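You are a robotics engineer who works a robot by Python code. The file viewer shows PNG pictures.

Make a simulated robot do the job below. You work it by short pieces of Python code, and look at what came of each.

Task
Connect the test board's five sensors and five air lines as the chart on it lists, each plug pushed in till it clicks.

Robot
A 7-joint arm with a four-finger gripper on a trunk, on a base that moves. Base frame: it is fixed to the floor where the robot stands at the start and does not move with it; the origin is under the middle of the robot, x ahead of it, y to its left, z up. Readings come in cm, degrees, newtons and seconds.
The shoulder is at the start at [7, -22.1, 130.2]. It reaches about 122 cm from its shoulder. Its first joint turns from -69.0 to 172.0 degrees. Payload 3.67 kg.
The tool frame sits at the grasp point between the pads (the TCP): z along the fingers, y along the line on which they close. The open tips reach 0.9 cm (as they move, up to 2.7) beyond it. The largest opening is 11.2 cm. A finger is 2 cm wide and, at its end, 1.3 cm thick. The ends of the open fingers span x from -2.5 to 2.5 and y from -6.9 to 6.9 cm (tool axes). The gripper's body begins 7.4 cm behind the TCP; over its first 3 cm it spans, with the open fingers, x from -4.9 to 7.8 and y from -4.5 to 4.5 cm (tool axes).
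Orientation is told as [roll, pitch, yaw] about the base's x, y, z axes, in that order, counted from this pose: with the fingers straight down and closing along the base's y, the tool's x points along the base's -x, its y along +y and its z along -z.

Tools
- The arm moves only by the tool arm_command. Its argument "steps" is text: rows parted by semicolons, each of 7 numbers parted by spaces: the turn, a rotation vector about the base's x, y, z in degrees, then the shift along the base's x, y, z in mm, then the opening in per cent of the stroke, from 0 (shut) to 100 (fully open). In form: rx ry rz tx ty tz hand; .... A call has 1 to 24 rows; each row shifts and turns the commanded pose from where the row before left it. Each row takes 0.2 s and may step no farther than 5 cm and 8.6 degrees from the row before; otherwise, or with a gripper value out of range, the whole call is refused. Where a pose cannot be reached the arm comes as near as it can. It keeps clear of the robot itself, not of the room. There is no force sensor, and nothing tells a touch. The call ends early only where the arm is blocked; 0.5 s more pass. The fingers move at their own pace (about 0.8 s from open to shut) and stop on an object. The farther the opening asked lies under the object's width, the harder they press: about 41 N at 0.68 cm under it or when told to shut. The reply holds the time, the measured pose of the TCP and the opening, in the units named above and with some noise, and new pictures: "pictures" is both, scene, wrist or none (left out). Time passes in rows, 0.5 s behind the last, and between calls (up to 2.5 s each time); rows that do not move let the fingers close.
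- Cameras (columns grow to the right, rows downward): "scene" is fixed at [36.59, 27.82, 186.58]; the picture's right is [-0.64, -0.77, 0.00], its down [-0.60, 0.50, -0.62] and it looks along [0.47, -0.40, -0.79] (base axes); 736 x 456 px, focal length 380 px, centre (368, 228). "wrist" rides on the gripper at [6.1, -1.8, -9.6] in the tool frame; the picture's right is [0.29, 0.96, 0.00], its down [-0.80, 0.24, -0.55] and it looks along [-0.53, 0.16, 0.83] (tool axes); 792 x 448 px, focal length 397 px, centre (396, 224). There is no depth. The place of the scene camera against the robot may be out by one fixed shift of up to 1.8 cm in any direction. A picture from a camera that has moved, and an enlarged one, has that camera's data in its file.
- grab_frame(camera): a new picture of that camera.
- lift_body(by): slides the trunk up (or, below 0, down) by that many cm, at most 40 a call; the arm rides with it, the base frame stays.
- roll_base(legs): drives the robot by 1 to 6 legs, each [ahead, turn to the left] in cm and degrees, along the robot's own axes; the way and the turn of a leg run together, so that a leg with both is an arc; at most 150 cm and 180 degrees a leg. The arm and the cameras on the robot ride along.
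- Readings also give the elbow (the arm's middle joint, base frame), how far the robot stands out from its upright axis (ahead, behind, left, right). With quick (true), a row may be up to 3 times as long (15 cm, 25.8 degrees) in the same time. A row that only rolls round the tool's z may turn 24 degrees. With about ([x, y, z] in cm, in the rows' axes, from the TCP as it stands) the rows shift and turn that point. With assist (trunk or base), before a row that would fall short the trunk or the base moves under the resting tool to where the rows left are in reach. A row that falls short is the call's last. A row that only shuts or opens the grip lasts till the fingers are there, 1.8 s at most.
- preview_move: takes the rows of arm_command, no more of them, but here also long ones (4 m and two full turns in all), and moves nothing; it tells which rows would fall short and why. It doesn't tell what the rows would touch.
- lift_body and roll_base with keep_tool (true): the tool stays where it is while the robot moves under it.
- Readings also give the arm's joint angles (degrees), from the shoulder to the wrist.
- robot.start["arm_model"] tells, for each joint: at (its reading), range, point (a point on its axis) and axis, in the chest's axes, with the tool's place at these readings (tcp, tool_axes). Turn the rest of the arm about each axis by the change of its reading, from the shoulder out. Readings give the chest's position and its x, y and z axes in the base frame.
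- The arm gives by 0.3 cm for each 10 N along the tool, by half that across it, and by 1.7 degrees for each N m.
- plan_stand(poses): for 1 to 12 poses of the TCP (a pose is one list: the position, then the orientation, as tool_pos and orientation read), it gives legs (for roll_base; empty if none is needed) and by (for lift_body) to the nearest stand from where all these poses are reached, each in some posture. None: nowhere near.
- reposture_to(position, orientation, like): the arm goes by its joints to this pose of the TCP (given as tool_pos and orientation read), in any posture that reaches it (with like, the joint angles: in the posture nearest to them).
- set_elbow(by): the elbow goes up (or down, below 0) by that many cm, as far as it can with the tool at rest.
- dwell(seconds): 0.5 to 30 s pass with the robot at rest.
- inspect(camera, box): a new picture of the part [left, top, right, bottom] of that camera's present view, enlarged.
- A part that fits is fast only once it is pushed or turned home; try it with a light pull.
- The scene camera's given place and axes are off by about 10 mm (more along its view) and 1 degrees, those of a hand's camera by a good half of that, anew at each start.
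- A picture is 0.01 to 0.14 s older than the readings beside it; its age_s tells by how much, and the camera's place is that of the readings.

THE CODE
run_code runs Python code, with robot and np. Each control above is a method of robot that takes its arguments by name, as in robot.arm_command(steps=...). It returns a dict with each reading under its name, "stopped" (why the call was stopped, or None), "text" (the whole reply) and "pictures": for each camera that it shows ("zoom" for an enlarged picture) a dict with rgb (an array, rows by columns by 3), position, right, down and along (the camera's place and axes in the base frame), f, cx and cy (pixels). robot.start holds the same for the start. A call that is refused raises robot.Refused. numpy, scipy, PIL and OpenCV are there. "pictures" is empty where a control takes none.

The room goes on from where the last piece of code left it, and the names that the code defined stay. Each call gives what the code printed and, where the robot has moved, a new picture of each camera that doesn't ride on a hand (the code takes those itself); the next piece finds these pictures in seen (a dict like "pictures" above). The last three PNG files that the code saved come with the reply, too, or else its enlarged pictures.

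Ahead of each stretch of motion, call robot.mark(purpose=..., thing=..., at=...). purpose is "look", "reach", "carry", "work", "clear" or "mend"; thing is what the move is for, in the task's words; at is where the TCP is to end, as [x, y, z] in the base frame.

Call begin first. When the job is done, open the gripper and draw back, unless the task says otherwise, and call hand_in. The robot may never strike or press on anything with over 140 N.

Request:
begin()

```text
The code runs in /workdir/runs/start0.
clock: 0.0
tool_pos: [57.04, -46.28, 122.0]
orientation: [0.0, -0.1, 0.1]
grip_width: 11.21
joint angles: [156.6, -1.5, -31.7, 118.9, 19.6, -43.2, -43.7]
elbow: [30.42, -22.65, 176.51]
trunk travel left (down, up): [-75.0, 9.0]
robot x, y, heading: [0.19, 0.32, -0.1]
stands out: [64.0, 28.0, 30.0, 54.1]
chest position: [0.01, -0.1, 130.21]
chest axes: [[1.0, 0.0, -0.0001], [0.0, 1.0, 0.0004], [0.0001, -0.0004, 1.0]]
at 0 s; pictures: scene
```

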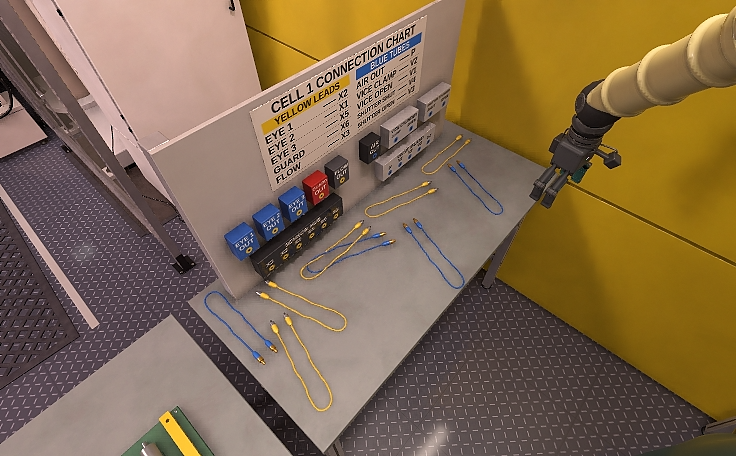

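```python
import json
from PIL import Image
for k,v in robot.start.items():
    if k!='pictures': print(k, v)
for k,p in robot.start['pictures'].items():
    print(k,{a:b for a,b in p.items() if a!='rgb'})
r=robot.inspect(camera='scene',box=[240,10,440,190])
print(r['text'])
r=robot.inspect(camera='scene',box=[210,150,370,290])
r=robot.inspect(camera='scene',box=[345,70,475,190])
```

```text
stopped None
text clock: 0.0
tool_pos: [57.04, -46.28, 122.0]
orientation: [0.0, -0.1, 0.1]
grip_width: 11.21
joint angles: [156.6, -1.5, -31.7, 118.9, 19.6, -43.2, -43.7]
elbow: [30.42, -22.65, 176.51]
trunk travel left (down, up): [-75.0, 9.0]
robot x, y, heading: [0.19, 0.32, -0.1]
stands out: [64.0, 28.0, 30.0, 54.1]
chest position: [0.01, -0.1, 130.21]
chest axes: [[1.0, 0.0, -0.0001], [0.0, 1.0, 0.0004], [0.0001, -0.0004, 1.0]]
clock 0.0
tool_pos [57.04, -46.28, 122.0]
orientation [0.0, -0.1, 0.1]
grip_width 11.21
joint angles [156.6, -1.5, -31.7, 118.9, 19.6, -43.2, -43.7]
elbow [30.42, -22.65, 176.51]
trunk travel left (down, up) [-75.0, 9.0]
robot x, y, heading [0.19, 0.32, -0.1]
stands out [64.0, 28.0, 30.0, 54.1]
chest position [0.01, -0.1, 130.21]
chest axes [[1.0, 0.0, -0.0001], [0.0, 1.0, 0.0004], [0.0001, -0.0004, 1.0]]
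arm_model {'at': [156.63, -1.5, -31.73, 118.94, 19.59, -43.2, -43.7], 'range': [[-66.0, 170.0], [-23.0, 147.0], [-147.0, 147.0], [2.0, 144.0], [-164.0, 164.0], [-115.0, 115.0], [-172.0, 172.0]], 'point': [[6.98, -13.57, 0.01], [6.98, -22.1, 0.02], [13.16, -21.69, 14.33], [30.47, -22.64, 46.55], [40.75, -30.75, 37.73], [56.95, -46.19, 13.97], [56.96, -46.2, 8.47]], 'axis': [[0.0, -1.0, 0.0004], [0.918, -0.0001, -0.3965], [0.3963, 0.0265, 0.9177], [0.474, 0.8502, -0.2293], [0.4963, -0.473, -0.7279], [-0.6904, -0.7234, -0.0007], [0.0016, -0.0006, -1.0]], 'slides': [False, False, False, False, False, False, False], 'tcp': [56.98, -46.21, -8.18], 'tool_axes': [[-1.0, -0.0006, -0.0016], [-0.0006, 1.0, -0.0006], [0.0016, -0.0006, -1.0]]}
scene {'position': array([ 36.59,  27.82, 186.58]), 'right': array([-0.6415, -0.7672,  0.    ]), 'down': array([-0.6028,  0.504 , -0.6185]), 'along': array([ 0.4745, -0.3968, -0.7858]), 'f': 380.1, 'cx': 368.0, 'cy': 228.0, 'age_s': 0.038}
wrist {'position': array([ 50.99, -48.08, 131.53]), 'right': array([-0.2882,  0.9576, -0.0013]), 'down': array([0.7964, 0.2405, 0.555 ]), 'along': array([ 0.5317,  0.159 , -0.8319]), 'f': 397.3, 'cx': 396.0, 'cy': 224.0, 'age_s': 0.025}
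2.53 times; it has an f, cx and cy of its own
at 0 s; pictures: 002_zoom.png, 003_zoom.png, 004_zoom.png
```

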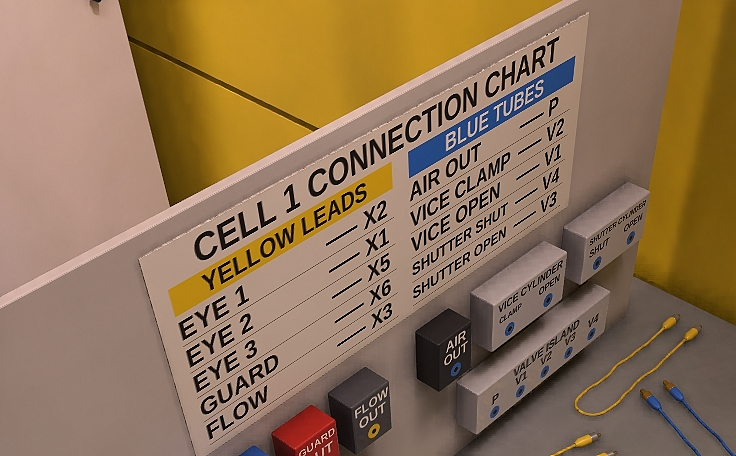

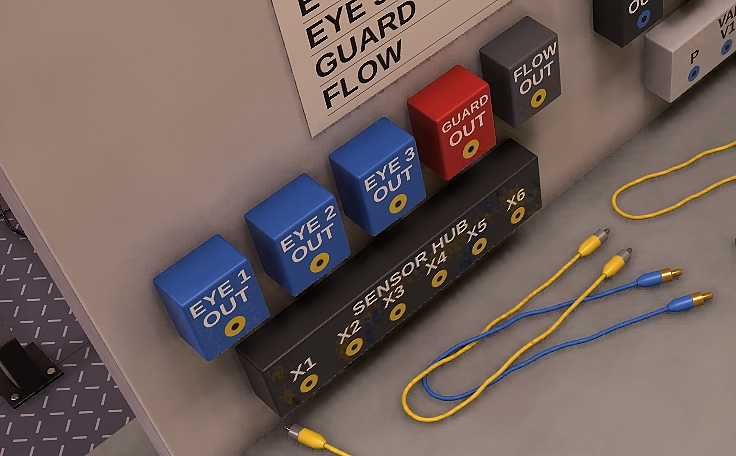

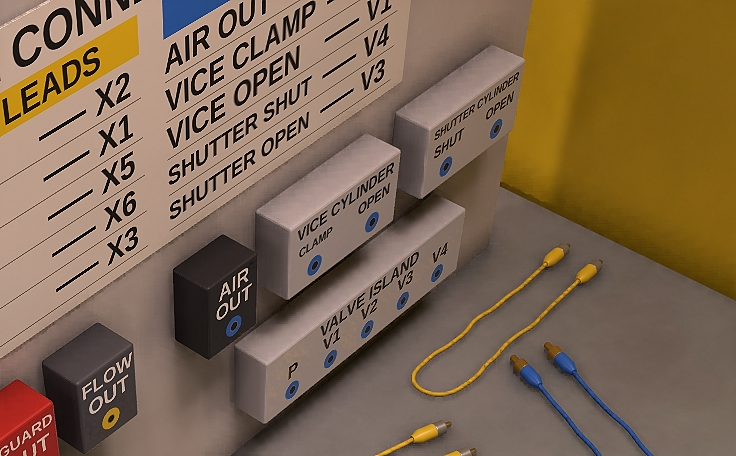

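```python
def save(p,name):
    Image.fromarray(p['rgb']).save(name)
w0=robot.grab_frame(camera='wrist')['pictures']['wrist']
save(w0,'w0.png')
a=robot.inspect(camera='scene',box=[185,260,385,420])['pictures']['zoom']; save(a,'a.png')
a=robot.inspect(camera='scene',box=[340,120,540,300])['pictures']['zoom']; save(a,'b.png')
print({k:v for k,v in a.items() if k!='rgb'}, a['rgb'].shape)
```

```text
{'position': array([ 36.59,  27.82, 186.58]), 'right': array([-0.6415, -0.7672,  0.    ]), 'down': array([-0.6028,  0.504 , -0.6185]), 'along': array([ 0.4745, -0.3968, -0.7858]), 'f': 962.8, 'cx': 185.6, 'cy': 273.6, 'age_s': 0.038} (456, 736, 3)
at 0 s; pictures: w0.png, a.png, b.png
```

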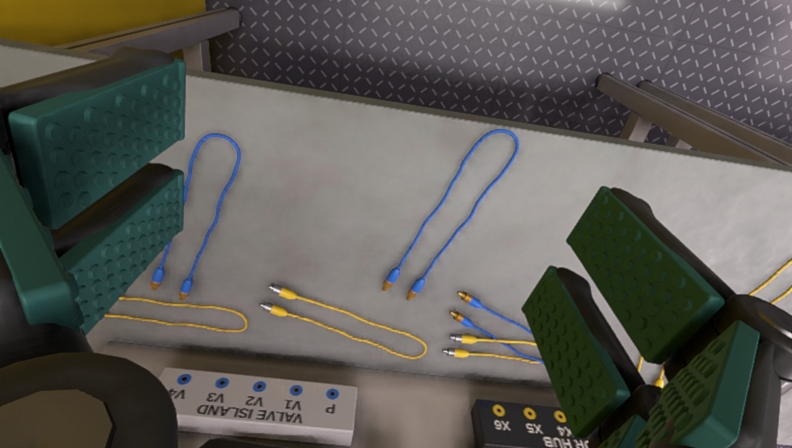

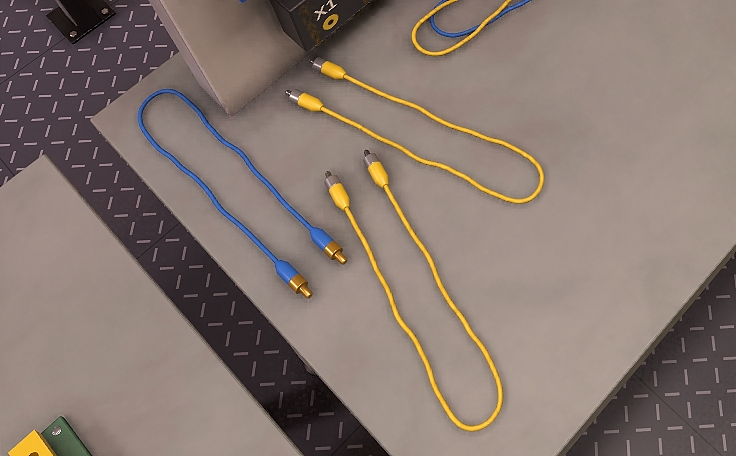

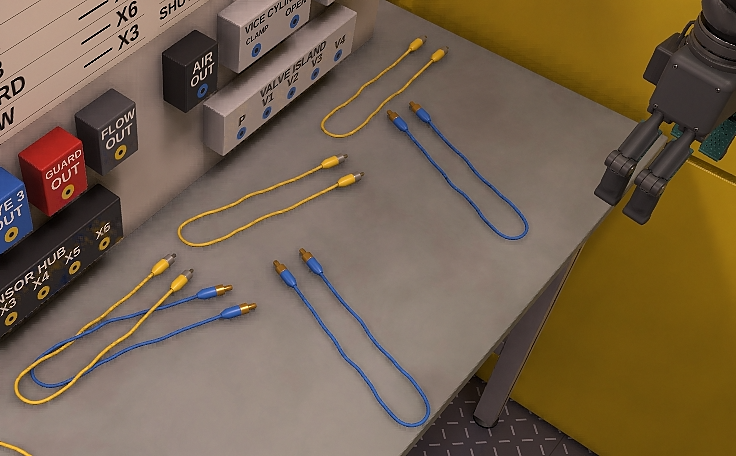

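```python
a=robot.inspect(camera='scene',box=[400,60,620,240])['pictures']['zoom']; save(a,'a.png')
a=robot.inspect(camera='scene',box=[0,230,368,456])['pictures']['zoom']; save(a,'b.png')
a=robot.inspect(camera='scene',box=[280,200,410,290])['pictures']['zoom']; save(a,'c.png')
```

```text
at 0 s; pictures: a.png, b.png, c.png
```

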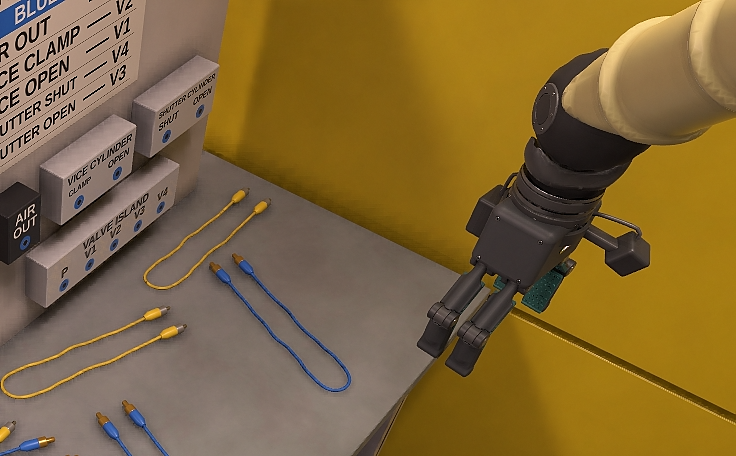

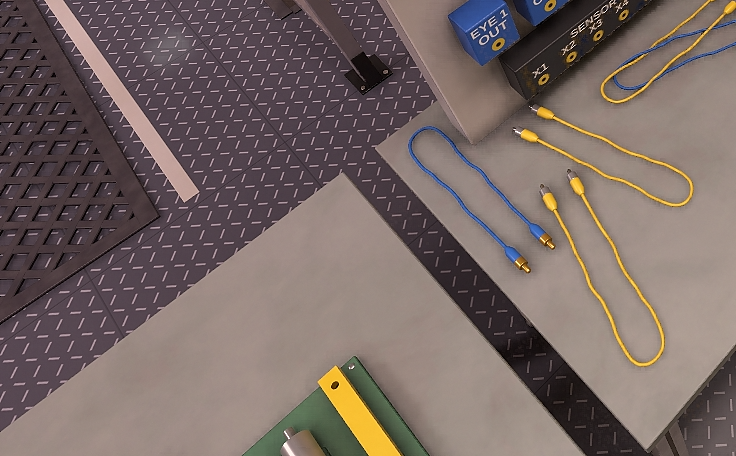

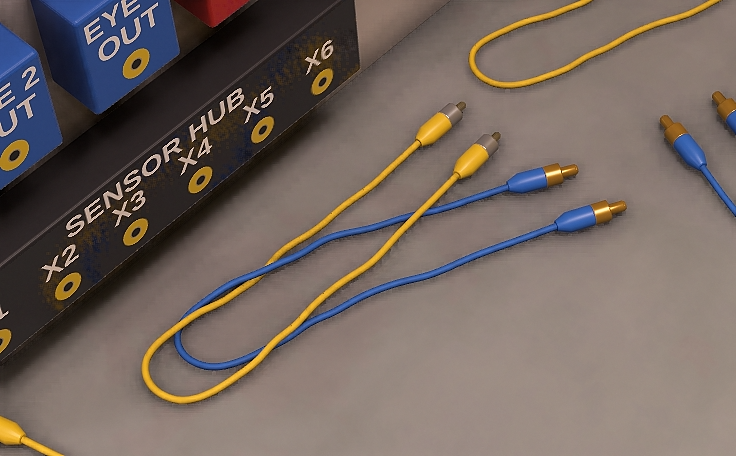

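```python
import cv2
from scipy.spatial.transform import Rotation as Rot
np.set_printoptions(precision=2,suppress=True,linewidth=150)
def ray(p,u,v):
    d=np.array(p['along'])+np.array(p['right'])*(u-p['cx'])/p['f']+np.array(p['down'])*(v-p['cy'])/p['f']
    return np.array(p['position'],float), d/np.linalg.norm(d)
def proj(p,X):
    d=np.array(X,float)-p['position']
    z=d@p['along']
    return np.stack([p['cx']+p['f']*(d@p['right'])/z, p['cy']+p['f']*(d@p['down'])/z],-1)
def tri(rays):
    A=np.zeros((3,3));b=np.zeros(3)
    for o,d in rays:
        M=np.eye(3)-np.outer(d,d);A+=M;b+=M@o
    X=np.linalg.solve(A,b)
    return X,[float(np.linalg.norm(np.cross(X-o,d))) for o,d in rays]
def onplane(p,u,v,ax,val):
    o,d=ray(p,u,v); return o+d*(val-o[ax])/d[ax]
def zoom(cam,box,name=None):
    a=robot.inspect(camera=cam,box=[int(x) for x in box])['pictures']['zoom']
    if name: save(a,name)
    return a
zw1=zoom('wrist',[140,330,380,448],'a.png')
zw2=zoom('wrist',[420,270,640,448],'b.png')
zw3=zoom('wrist',[0,200,300,400],'c.png')
for z in (zw1,zw2,zw3): print(z['f'],z['cx'],z['cy'],z['rgb'].shape)
```

```text
1311.2 844.8 -291.2 (448, 792, 3)
1000.0 58.7 -115.8 (448, 792, 3)
890.0 887.0 53.8 (448, 792, 3)
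at 0 s; pictures: a.png, b.png, c.png
```

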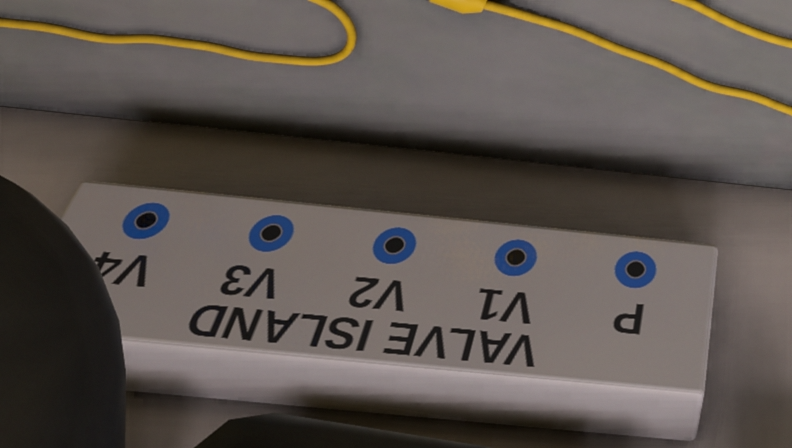

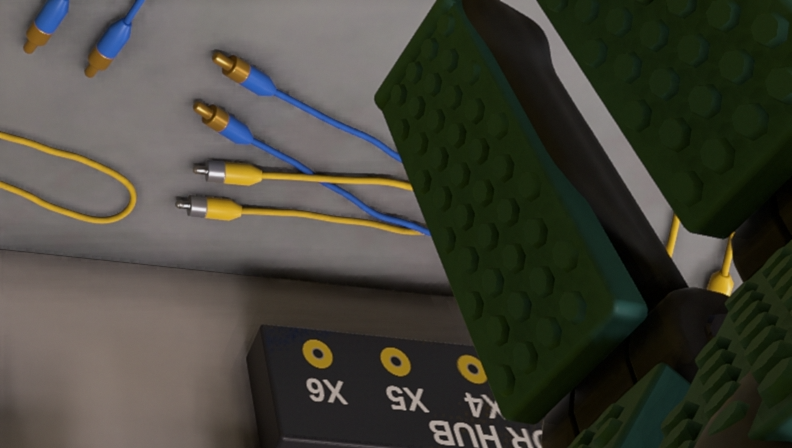

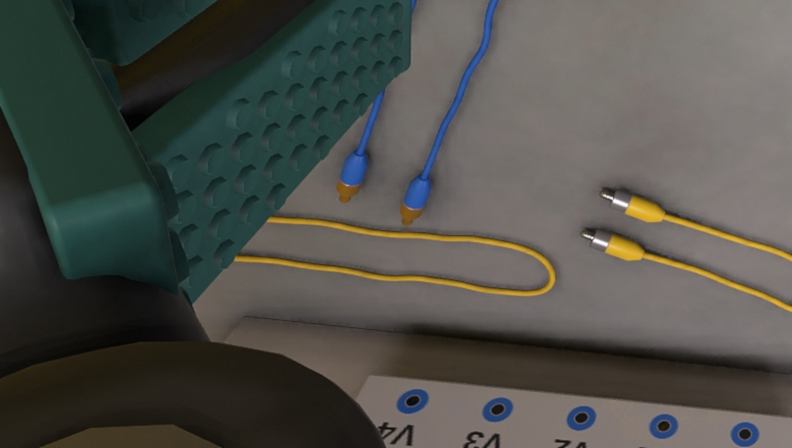

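```python
zs1=zoom('scene',[340,80,463,190],'a.png')
zs2=zoom('scene',[220,190,343,285],'b.png')
zs3=zoom('scene',[260,140,383,240],'c.png')
for z in (zs1,zs2,zs3): print(z['f'],z['cx'],z['cy'],z['rgb'].shape)
```

```text
1575.5 229.1 613.5 (456, 736, 3)
1824.3 783.2 182.4 (456, 736, 3)
1733.1 580.0 401.3 (456, 736, 3)
at 0 s; pictures: a.png, b.png, c.png
```

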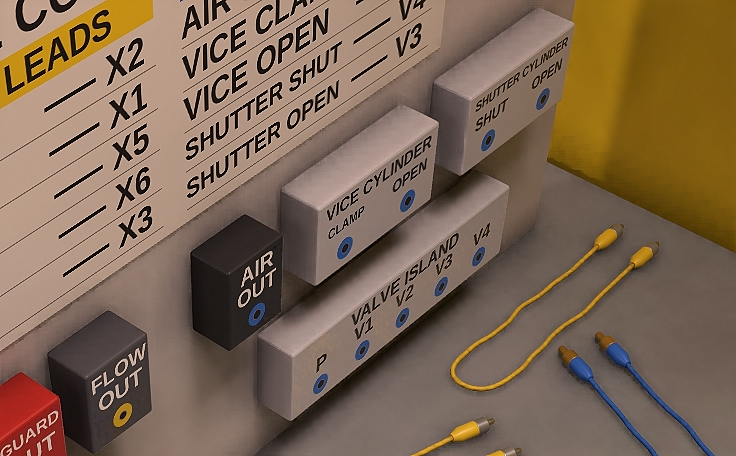

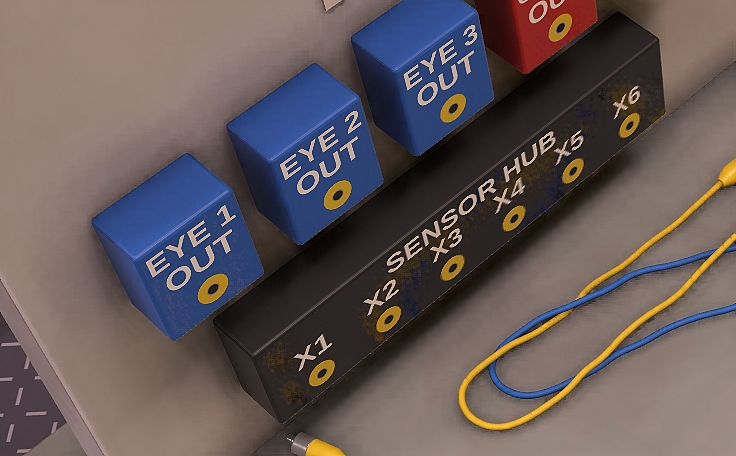

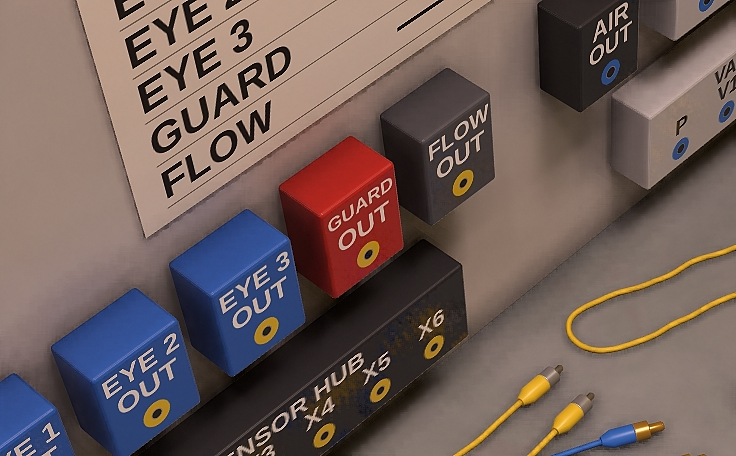

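```python
S0=robot.start['pictures']['scene']
pairs={'P':((zs1,321,384),(zw1,635.5,269.5)),'V1':((zs1,363,350),(zw1,515.5,257.5)),'V2':((zs1,403,318),(zw1,394.5,245)),'V3':((zs1,441.5,287),(zw1,271.5,232.5)),'V4':((zs1,479,256.5),(zw1,146.5,220)),
'X6':((zs2,629.5,125.5),(zw2,317.5,353.5)),'X5':((zs2,573,170.5),(zw2,395.5,361.5)),'X4':((zs2,514,218),(zw2,473,369)),
'b_r1tip':((zs1,563,349),(zw3,407,222)),'b_r2tip':((zs1,599,335),(zw3,344,200)),
'y_loop':((zs1,452,371),(zw3,553,275)),
'yO1tip':((zs3,561,367),(zw2,177,203)),'yO2tip':((zs3,592,395),(zw2,195,168)),'bO1tip':((zs3,663,426),(zw2,196,103)),
}
for k,(a,b) in pairs.items():
    X,e=tri([ray(*a),ray(*b)]); print(k,X,np.round(e,2))
```

```text
P [106.85 -41.06  94.56] [0.77 0.77]
V1 [107.55 -46.58  94.61] [0.72 0.72]
V2 [108.25 -52.05  94.62] [0.69 0.69]
V3 [108.96 -57.52  94.64] [0.66 0.66]
V4 [109.64 -62.98  94.71] [0.6 0.6]
X6 [103.4  -14.59  94.46] [0.91 0.91]
X5 [102.7   -9.45  94.49] [0.92 0.92]
X4 [101.97  -4.28  94.51] [0.93 0.93]
b_r1tip [101.15 -66.59  87.35] [0.6 0.6]
b_r2tip [100.28 -70.6   87.35] [0.59 0.59]
y_loop [106.21 -57.33  85.77] [0.05 0.05]
yO1tip [101.24 -24.18  86.68] [0.84 0.84]
yO2tip [ 97.74 -24.24  86.59] [0.81 0.81]
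bO1tip [ 92.22 -26.33  86.51] [0.76 0.76]
at 0 s; pictures: none, as the robot has not moved
```

```python
import time
zg=zoom('scene',[510,110,640,215],'a.png')
ang=np.radians(7.45); N=np.array([np.cos(ang),np.sin(ang),0]); L=np.array([-np.sin(ang),np.cos(ang),0])
def onN(p,u,v,val):
    o,d=ray(p,u,v); return o+d*(val-o@N)/(d@N)
def bc(X): return np.array([X@N,X@L,X[2]])
# lower sockets with scene camera only, at z=94.5
for k in ['P','V1','V2','V3','V4','X6','X5','X4']:
    print(k,bc(onplane(*pairs[k][0],2,94.5)), bc(onplane(*pairs[k][1],2,94.5)))
nf=bc(onplane(*pairs['P'][0],2,94.5))[0]
def blk(name,z,front,back):
    F=onN(z,*front,nf); B=onplane(z,*back,2,F[2]); print(name,'front',bc(F),'back',bc(B))
blk('valve',zs1,(292,356),(258,335)); blk('air',zs1,(227,276),(191,254)); blk('vice',zs1,(317,210),(281,190)); blk('shut',zs1,(467,99),(433,82))
blk('hub',zs2,(252,358),(213,320)); blk('eye1',zs2,(132,261),(92,221)); blk('flow',zs3,(424,142),(381,114))
for k,a in {'EYE1':(zs2,213,289),'EYE2':(zs2,338,195),'EYE3':(zs2,453,108),'GUARD':(zs3,368,254),'FLOW':(zs3,463,183),'AIR':(zs1,257,314),'CLAMP':(zs1,345,248),'OPEN':(zs1,408,201),'SHUT':(zs1,488.5,140),'SOPEN':(zs1,543,99.5),'X1':(zs2,322,373),'X2':(zs2,388.5,319),'X3':(zs2,452.5,267.5),'X4':(zs2,514,218),'X6':(zs2,629.5,125.5)}.items():
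    print(k,bc(onN(*a,nf)))
zp=zoom('scene',[240,300,320,375],'b.png')
save(robot.grab_frame(camera='wrist')['pictures']['wrist'],'c.png')
```

```text
P [ 99.94 -53.75  94.5 ] [101.93 -54.97  94.5 ]
V1 [100.01 -59.37  94.5 ] [101.91 -60.62  94.5 ]
V2 [100.06 -64.89  94.5 ] [101.85 -66.23  94.5 ]
V3 [100.13 -70.42  94.5 ] [101.8  -71.83  94.5 ]
V4 [100.22 -76.05  94.5 ] [101.78 -77.42  94.5 ]
X6 [ 99.67 -27.12  94.5 ] [102.04 -27.89  94.5 ]
X5 [ 99.64 -22.    94.5 ] [102.09 -22.59  94.5 ]
X4 [ 99.58 -16.83  94.5 ] [102.09 -17.27  94.5 ]
valve front [ 99.94 -49.78 100.33] back [103.6  -49.78 100.33]
air front [ 99.94 -42.13 113.13] back [103.5  -42.16 113.13]
vice front [ 99.94 -51.97 113.33] back [103.48 -51.95 113.33]
shut front [ 99.94 -70.13 113.82] back [103.36 -70.15 113.82]
hub front [99.94  1.99 99.36] back [103.67   1.93  99.36]
eye1 front [ 99.94   5.68 112.51] back [103.53   5.59 112.51]
flow front [ 99.94 -28.23 112.89] back [103.71 -28.17 112.89]
EYE1 [ 99.94   2.49 106.7 ]
EYE2 [ 99.94  -5.99 106.83]
EYE3 [ 99.94 -14.4  107.  ]
GUARD [ 99.94 -22.79 107.14]
FLOW [ 99.94 -31.18 107.24]
AIR [ 99.94 -45.45 107.47]
CLAMP [ 99.94 -55.7  107.61]
OPEN [ 99.94 -63.55 107.7 ]
SHUT [ 99.94 -74.22 107.91]
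SOPEN [ 99.94 -81.93 107.98]
X1 [99.94 -1.57 93.63]
X2 [99.94 -6.73 93.76]
X3 [ 99.94 -11.9   93.85]
X4 [ 99.94 -17.07  93.95]
X6 [ 99.94 -27.35  94.09]
at 0 s; pictures: a.png, b.png, c.png
```

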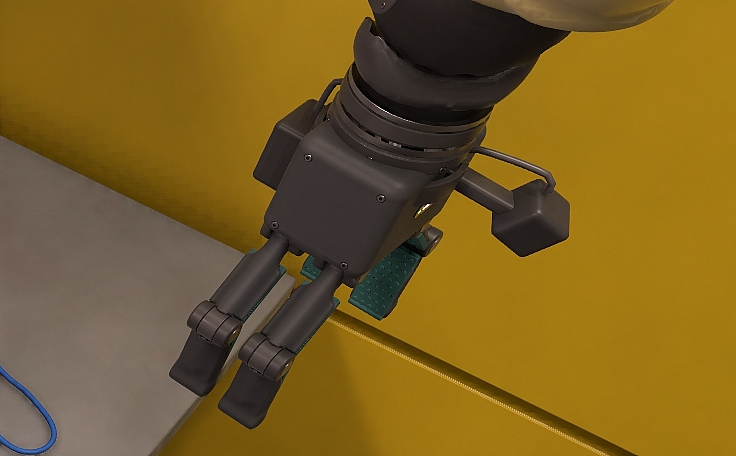

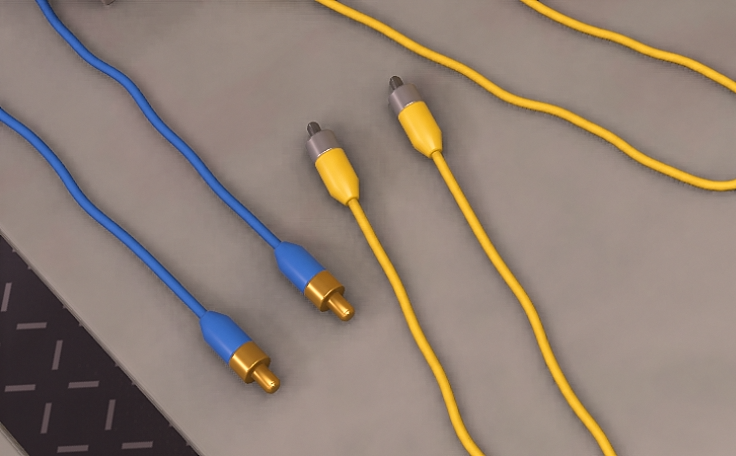

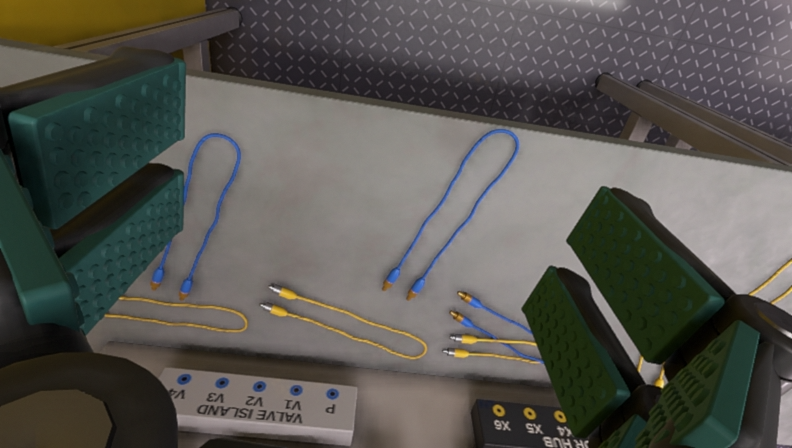

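```python
zt=85.6
for k,uv in {'FL':(322,455),'BL':(187,301),'FR':(549,171),'fmid':(440,307),'boardL':(237,297),'boardR':(440,140),'t2corner':(171,314),'t2b':(297,455),'wall':(460,127)}.items():
    X=onplane(S0,*uv,2,zt); print(k,X,bc(X))
zc=86.35
for k,pts in {'blue':[(275,389),(258,371),(239,352),(219,332),(206,316)],'blue2':[(350,318),(334,299),(315,280),(295,260),(280,245)],'yel':[(312,124),(319,138),(329,158),(344,186),(353,201)]}.items():
    P=np.array([onplane(zp,*uv,2,zc) for uv in pts]); print(k,np.linalg.norm(P-P[0],axis=1),P[0])
plug0={'Y1a':((265,282),(276,287)),'Y1b':((256,292),(269,297)),'Y2a':((271,320),(276,334)),'Y2b':((285,313),(291,326)),'B1a':((264,364),(254,353)),'B1b':((277,352),(267,342)),
'Y3a':((364,221),(355,228)),'Y3b':((370,227),(362,234)),'B2a':((385,234),(372,236)),'B2b':((395,241),(382,244)),'B3a':((403,223),(411,233)),'B3b':((413,219),(421,228)),
'Y4a':((430,182),(421,185)),'Y4b':((437,188),(428,192)),'B4a':((447,164),(455,172)),'B4b':((456,160),(464,168)),'Y5a':((462,135),(455,139)),'Y5b':((470,140),(463,144))}
for k,(a,b) in plug0.items():
    A=bc(onplane(S0,*a,2,zc));B=bc(onplane(S0,*b,2,zc)); d=A-B
    print(k,A[:2],B[:2],round(np.degrees(np.arctan2(d[1],d[0]))))
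zoom('scene',[245,270,305,310],'a.png')
zoom('wrist',[0,40,260,340],'b.png')
zoom('wrist',[500,170,792,448],'c.png')
```

```text
FL [53.39 27.56 85.6 ] [56.51 20.41 85.6 ]
BL [110.74  35.11  85.6 ] [114.35  20.46  85.6 ]
FR [ 74.39 -94.24  85.6 ] [  61.54 -103.09   85.6 ]
fmid [ 61.74 -20.48  85.6 ] [ 58.56 -28.32  85.6 ]
boardL [102.5   23.22  85.6 ] [104.64   9.74  85.6 ]
boardR [113.99 -75.71  85.6 ] [103.21 -89.85  85.6 ]
t2corner [109.74  40.35  85.6 ] [114.04  25.78  85.6 ]
t2b [57.07 31.97 85.6 ] [60.74 24.3  85.6 ]
wall [114.49 -88.59  85.6 ] [ 102.04 -102.69   85.6 ]
blue [0.   1.16 2.43 3.79 4.78] [79.7  27.03 86.35]
blue2 [0.   1.19 2.48 3.86 4.91] [80.3  22.91 86.35]
yel [0.   0.81 1.97 3.58 4.46] [89.27 19.46 86.35]
Y1a [102.15   1.13] [98.36 -0.04] 17
Y1b [101.4    5.04] [97.25  3.47] 21
Y2a [91.09  7.61] [86.81  9.26] -21
Y2b [89.85  3.56] [85.57  4.95] -18
B1a [82.67 16.59] [86.96 16.59] 180
B1b [82.66 12.26] [86.82 12.36] -179
Y3a [ 96.4 -36.5] [ 96.55 -32.24] -92
Y3b [ 93.13 -35.96] [ 93.09 -31.98] -89
B2a [ 87.48 -37.15] [ 90.09 -33.61] -126
B2b [ 83.19 -37.19] [ 85.51 -33.41] -122
B3a [ 86.07 -44.82] [ 81.4  -43.31] -18
B3b [ 84.67 -48.5 ] [ 80.26 -47.24] -16
Y4a [ 91.13 -66.74] [ 92.63 -63.25] -113
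Y4b [ 87.39 -66.  ] [ 88.59 -62.15] -107
B4a [ 92.21 -79.07] [ 87.37 -77.46] -18
B4b [ 90.96 -83.34] [ 86.1  -81.64] -19
Y5a [ 97.93 -97.84] [ 98.58 -93.71] -99
Y5b [ 93.69 -97.35] [ 94.37 -93.28] -100
at 0 s; pictures: a.png, b.png, c.png
```

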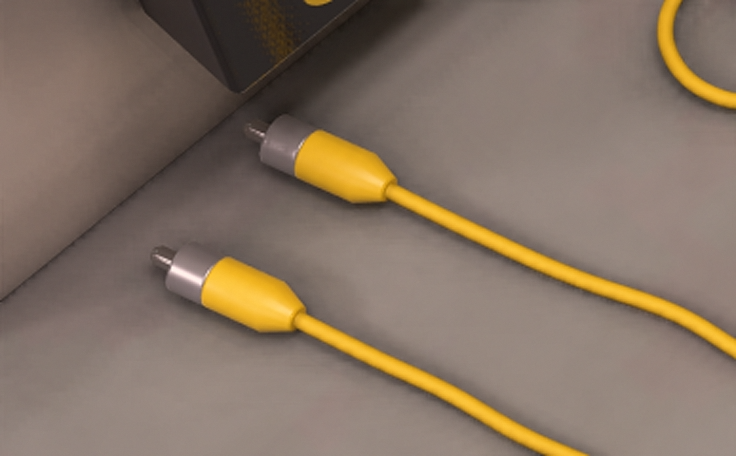

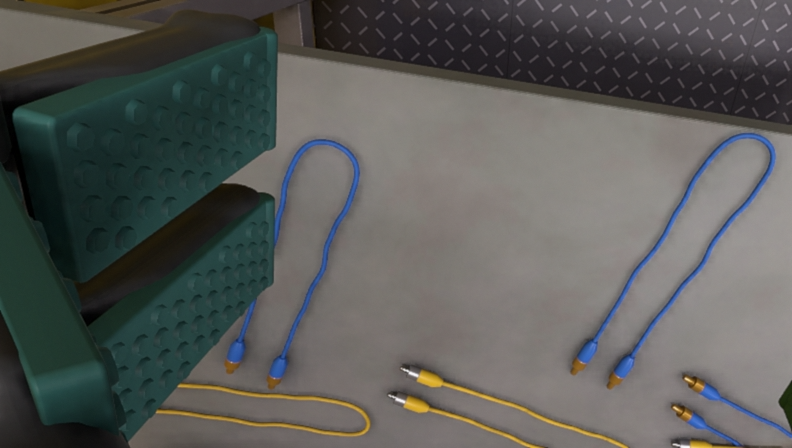

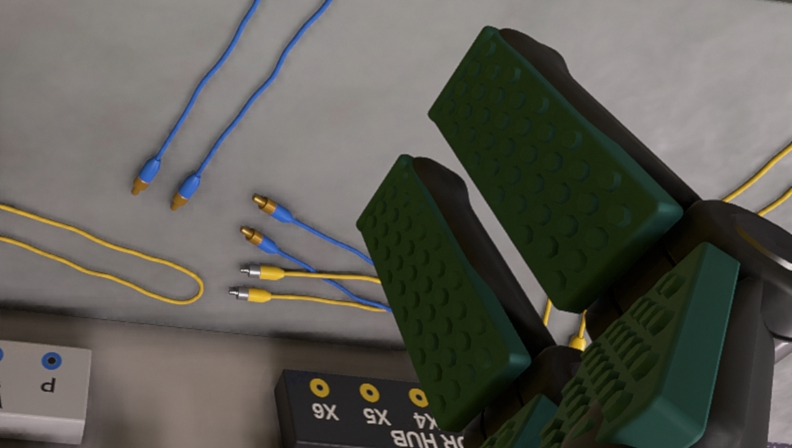

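```python
zoom('scene',[0,0,368,228],'a.png')
zoom('scene',[368,228,736,456],'b.png')
zoom('scene',[368,0,736,228],'c.png')
```

```text
at 0 s; pictures: a.png, b.png, c.png
```

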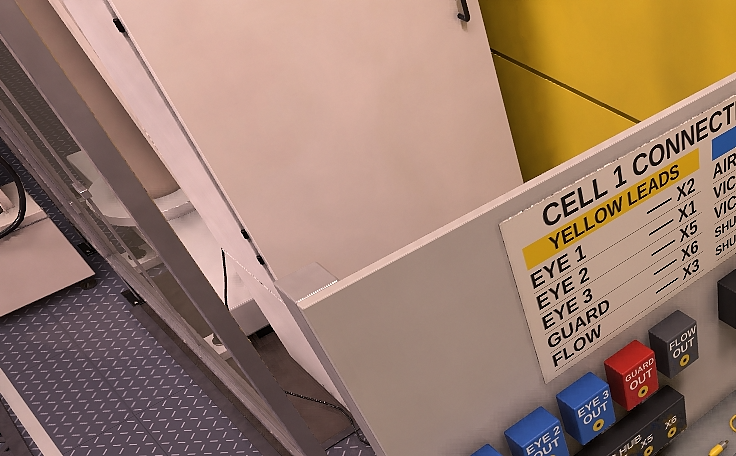

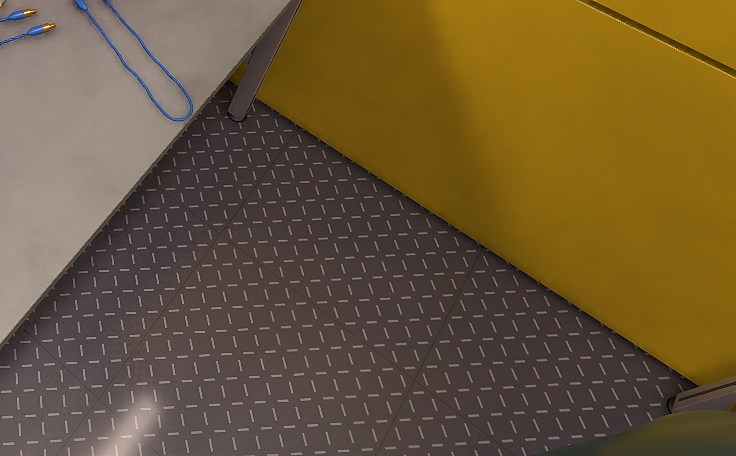

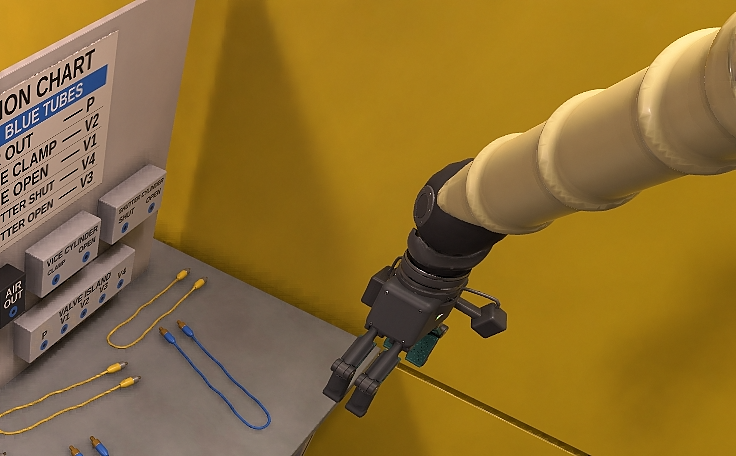

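```python
zoom('wrist',[0,0,396,224],'a.png')
zoom('wrist',[396,0,792,224],'b.png')
zoom('scene',[410,90,500,150],'c.png')
```

```text
at 0 s; pictures: a.png, b.png, c.png
```

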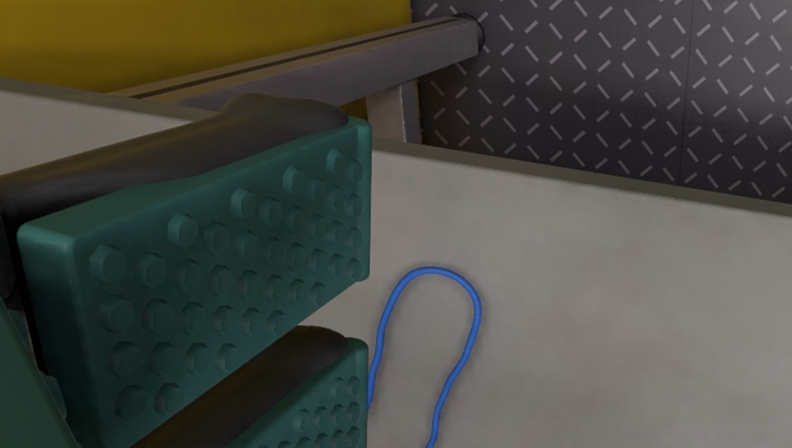

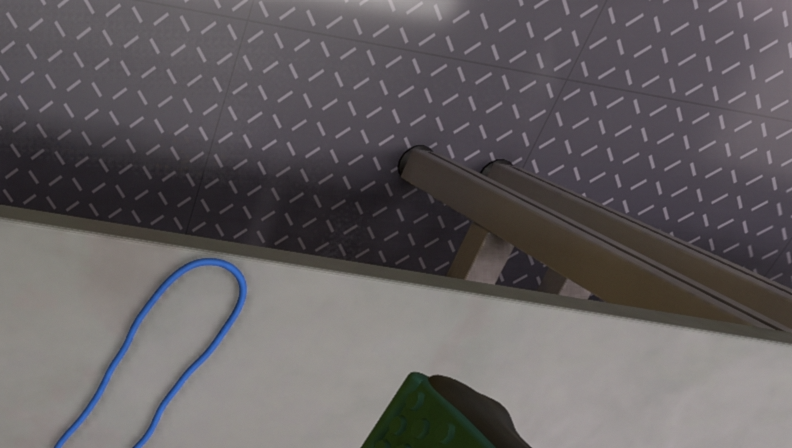

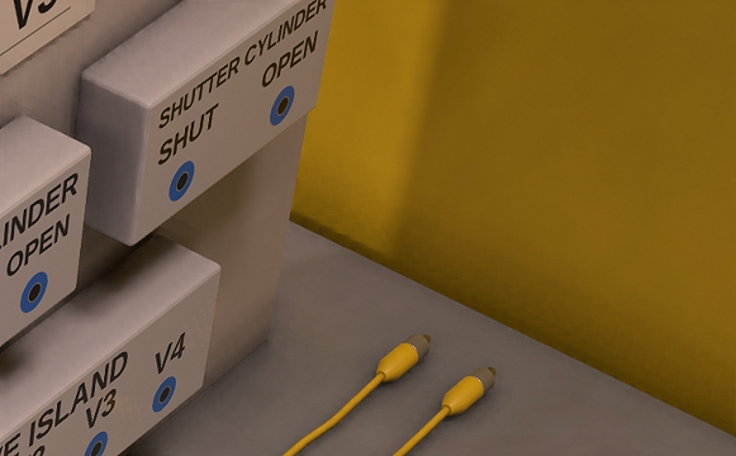

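```python
for i in range(4):
    r=robot.grab_frame(camera='wrist'); p=r['pictures']['wrist']; print(p['position'],p['along'].tolist(),p['age_s'])
print(r.keys(), r['text'])
def W(n,l,z): return N*n+L*l+np.array([0,0,z])
poses=[list(W(96,3,109.5))+[0,-5,7.4],list(W(96,-83,109.5))+[0,-5,7.4],list(W(96,-2,96.5))+[0,-5,7.4],list(W(95,-93,88.5))+[0,-5,-92],list(W(88,14,88.5))+[0,-5,-173],list(W(70,-30,88.5))+[0,-5,-90]]
print(robot.plan_stand(poses=[[float(v) for v in p] for p in poses])['text'])
print(bc(onN(S0,148,150,104)), bc(onN(S0,467,0,104)))
```

```text
[ 50.99 -48.08 131.53] [0.5317, 0.159, -0.8319] 0.025
[ 50.99 -48.08 131.53] [0.5317, 0.159, -0.8319] 0.025
[ 50.99 -48.08 131.53] [0.5317, 0.159, -0.8319] 0.025
[ 50.99 -48.08 131.53] [0.5317, 0.159, -0.8319] 0.025
dict_keys(['stopped', 'text', 'taken', 'pictures']) taken
legs: [[0.0, -26.6], [33.54, 0.0], [0.0, 26.6]]
by: -10.0
[104.    10.65 142.3 ] [104.   -91.84 137.95]
at 0 s; pictures: scene
```

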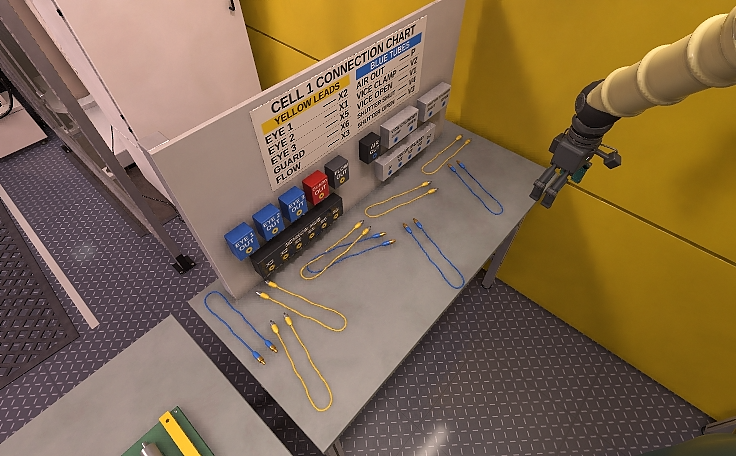

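```python
from scipy.optimize import least_squares
AM=robot.start['arm_model']
q_at=np.array(AM['at']); q_rng=np.array(AM['range']); PT=np.array(AM['point']); AX=np.array(AM['axis']); AX/=np.linalg.norm(AX,axis=1)[:,None]
R0=np.diag([-1.,1,-1])
def fk(q,pts=False):
    R=np.eye(3); t=np.zeros(3); out=[]
    for i in range(7):
        out.append(R@PT[i]+t)
        Ri=Rot.from_rotvec(AX[i]*np.radians(q[i]-q_at[i])).as_matrix()
        t=R@(PT[i]-Ri@PT[i])+t; R=R@Ri
    p=R@np.array(AM['tcp'])+t; Rt=R@np.array(AM['tool_axes']).T
    return (p,Rt,np.array(out)) if pts else (p,Rt)
def ori2R(o): return Rot.from_euler('xyz',o,degrees=True).as_matrix()@R0
def R2ori(R): return Rot.from_matrix(R@R0.T).as_euler('xyz',degrees=True)
def ik(p,R,q0,chest,head=0):
    Rc=Rot.from_euler('z',head,degrees=True).as_matrix()
    pc=Rc.T@(p-chest); Rr=Rc.T@R
    mid=q_rng.mean(1); half=(q_rng[:,1]-q_rng[:,0])/2
    def f(q):
        a,b=fk(q)
        return np.r_[a-pc,Rot.from_matrix(b@Rr.T).as_rotvec()*57, 0.002*(q-q0), 0.3*((q-mid)/half)**4]
    s=least_squares(f,np.clip(q0,q_rng[:,0]+.1,q_rng[:,1]-.1),bounds=(q_rng[:,0],q_rng[:,1]))
    return s.x,np.linalg.norm(s.fun[:6])
print(np.linalg.norm(PT[3]-PT[1]),np.linalg.norm(PT[5]-PT[3]))
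tests={'Y4':(87,-62,88.5,-100),'X5':(96,-22,96.5,7),'Y5':(94,-93,88.5,-92),'X6':(96,-27,96.5,7),'Y1':(96,3,88.5,28),'EYE1':(96,2,109.5,7),'B1':(88,14,88.5,-173),'near':(68,-25,88.5,-90),'SOPEN':(96,-83,109.5,7)}
for ch,hd in [((27,1.6,130),7),((27,1.6,120),7),((28,-8,125),7)]:
    print(ch); q=q_at.copy()
    for k,(n,l,z,y) in tests.items():
        q,e=ik(W(n,l,z),ori2R([0,-5,y]),q,np.array(ch,float),hd); print(' ',k,q.round(0),round(e,2))
```

```text
52.125930207527226 48.1378156961863
(27, 1.6, 130)
  Y4 [117.   9. -35. 104.  56. -27.  30.] 0.0
  X5 [133.  -2.   1. 113.   1. -15.   1.] 0.0
  Y5 [107.  40. -25.  54.  13. -47.  46.] 0.0
  X6 [133.   8.   3. 113. -27. -16.  22.] 0.0
  Y1 [117.  -2.  30. 102. -64. -28.  54.] 0.0
  EYE1 [128.  11.  44. 107. -61. -49.  70.] 0.0
  B1 [ 99.   6.  57.  99. -79. -58. -94.] 0.0
  near [ 125.   14.    9.  142. -129.  -26. -138.] 0.01
  SOPEN [  90.   27.  -24.    2. -164.   87. -172.] 45.45
(27, 1.6, 120)
  Y4 [125.   5. -40. 107.  49. -33.  35.] 0.0
  X5 [143.   0.   3. 115.  -6. -23.   7.] 0.0
  Y5 [118.  39. -29.  59.   7. -51.  49.] 0.0
  X6 [142.  13.   7. 114. -33. -27.  26.] 0.0
  Y1 [125.   2.  34. 105. -57. -34.  49.] 0.0
  EYE1 [134.  15.  50. 105. -55. -58.  66.] 0.0
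  B1 [105.   9.  63. 102. -74. -64. -95.] 0.0
  near [ 141.   -4.    0.  144. -129.   -2. -131.] 2.15
  SOPEN [  99.   28.  -23.    2. -164.   97. -172.] 45.66
(28, -8, 125)
  Y4 [125.   2. -30. 112.  51. -24.  39.] 0.0
  X5 [137.  -5.  11. 112. -14. -21.  24.] 0.0
  Y5 [121.  35. -25.  73.   3. -39.  55.] 0.0
  X6 [136.   7.  14. 113. -39. -24.  41.] 0.0
  Y1 [114.  -1.  43.  97. -68. -41.  59.] 0.0
  EYE1 [124.   8.  57.  99. -62. -61.  75.] 0.0
  B1 [ 96.  -0.  68.  91. -79. -68. -93.] 0.0
  near [ 129.    8.   22.  143. -107.  -28. -145.] 0.01
  SOPEN [ 128.   -1.  -27.   84. -164.   43. -172.] 45.0
at 0 s; pictures: none, as the robot has not moved
```

```python
views=[]   # wrist views for calibration
def wz(box): return robot.inspect(camera='wrist',box=[int(round(x)) for x in box])['pictures']['zoom']
def sz(box): return robot.inspect(camera='scene',box=[int(round(x)) for x in box])['pictures']['zoom']
def tiles(cam):
    # whole view at 3x, kept for later measuring
    full=robot.grab_frame(camera=cam)['pictures'][cam]
    H,Wd=full['rgb'].shape[:2]; out=[]
    for j in range(4):
        for i in range(4):
            x0=round(i*Wd*2/9); y0=round(j*H*2/9)
            out.append(robot.inspect(camera=cam,box=[x0,y0,x0+Wd//3,y0+H//3])['pictures']['zoom'])
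    return full,out
t0=time.time()
V0=dict(r=robot.start); V0['full'],V0['tiles']=tiles('wrist'); views.append(V0)
SC0=dict(r=robot.start); SC0['full'],SC0['tiles']=tiles('scene'); SC0['grip']=zg
print(time.time()-t0)
robot.mark(purpose='reach',thing='yellow lead plug',at=[float(v) for v in W(88.5,-62,88.3)])
r=robot.roll_base(legs=[[24,7]]); print(r['text'])
V1=dict(r=r); V1['full'],V1['tiles']=tiles('wrist'); views.append(V1); V1['scene']=r['pictures'].get('scene')
save(V1['full'],'a.png')
```

```text
33.98235034942627
clock: 1.9
tool_pos: [86.18, -37.58, 122.15]
orientation: [0.0, -0.1, 7.0]
grip_width: 11.21
joint angles: [156.6, -1.5, -31.7, 118.9, 19.6, -43.2, -43.7]
elbow: [57.04, -17.41, 176.81]
trunk travel left (down, up): [-75.0, 9.0]
robot x, y, heading: [23.98, 1.24, 6.8]
stands out: [63.8, 28.0, 30.0, 54.1]
chest position: [24.03, 1.37, 130.14]
chest axes: [[0.9926, 0.1211, 0.0012], [-0.1211, 0.9926, 0.0002], [-0.0012, -0.0003, 1.0]]
at 2 s; pictures: scene, a.png
```

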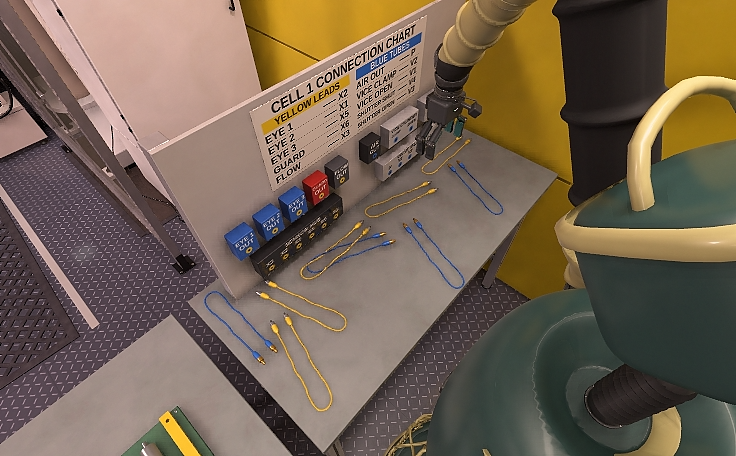

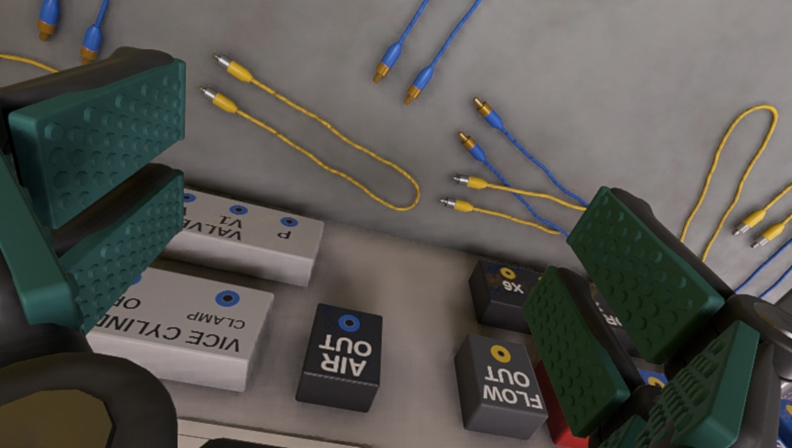

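```python
V1['grip']=sz([405,60,495,165])
r=robot.lift_body(by=-12); print(r['text'])
V2=dict(r=r); V2['full'],V2['tiles']=tiles('wrist'); views.append(V2)
save(V2['full'],'a.png'); save(V1['grip'],'b.png')
V2['grip']=sz([395,85,485,190]); save(V2['grip'],'c.png')
```

```text
clock: 4.0
tool_pos: [86.21, -37.58, 110.08]
orientation: [0.0, -0.1, 7.0]
grip_width: 11.21
joint angles: [156.7, -1.5, -31.8, 118.9, 19.6, -43.2, -43.8]
elbow: [57.06, -17.41, 164.95]
trunk travel left (down, up): [-63.0, 21.0]
robot x, y, heading: [23.97, 1.54, 6.9]
stands out: [64.0, 28.0, 30.0, 54.1]
chest position: [24.02, 1.49, 118.27]
chest axes: [[0.9926, 0.1212, 0.0], [-0.1212, 0.9926, 0.0002], [0.0001, -0.0002, 1.0]]
at 4 s; pictures: scene, a.png, b.png, c.png
```

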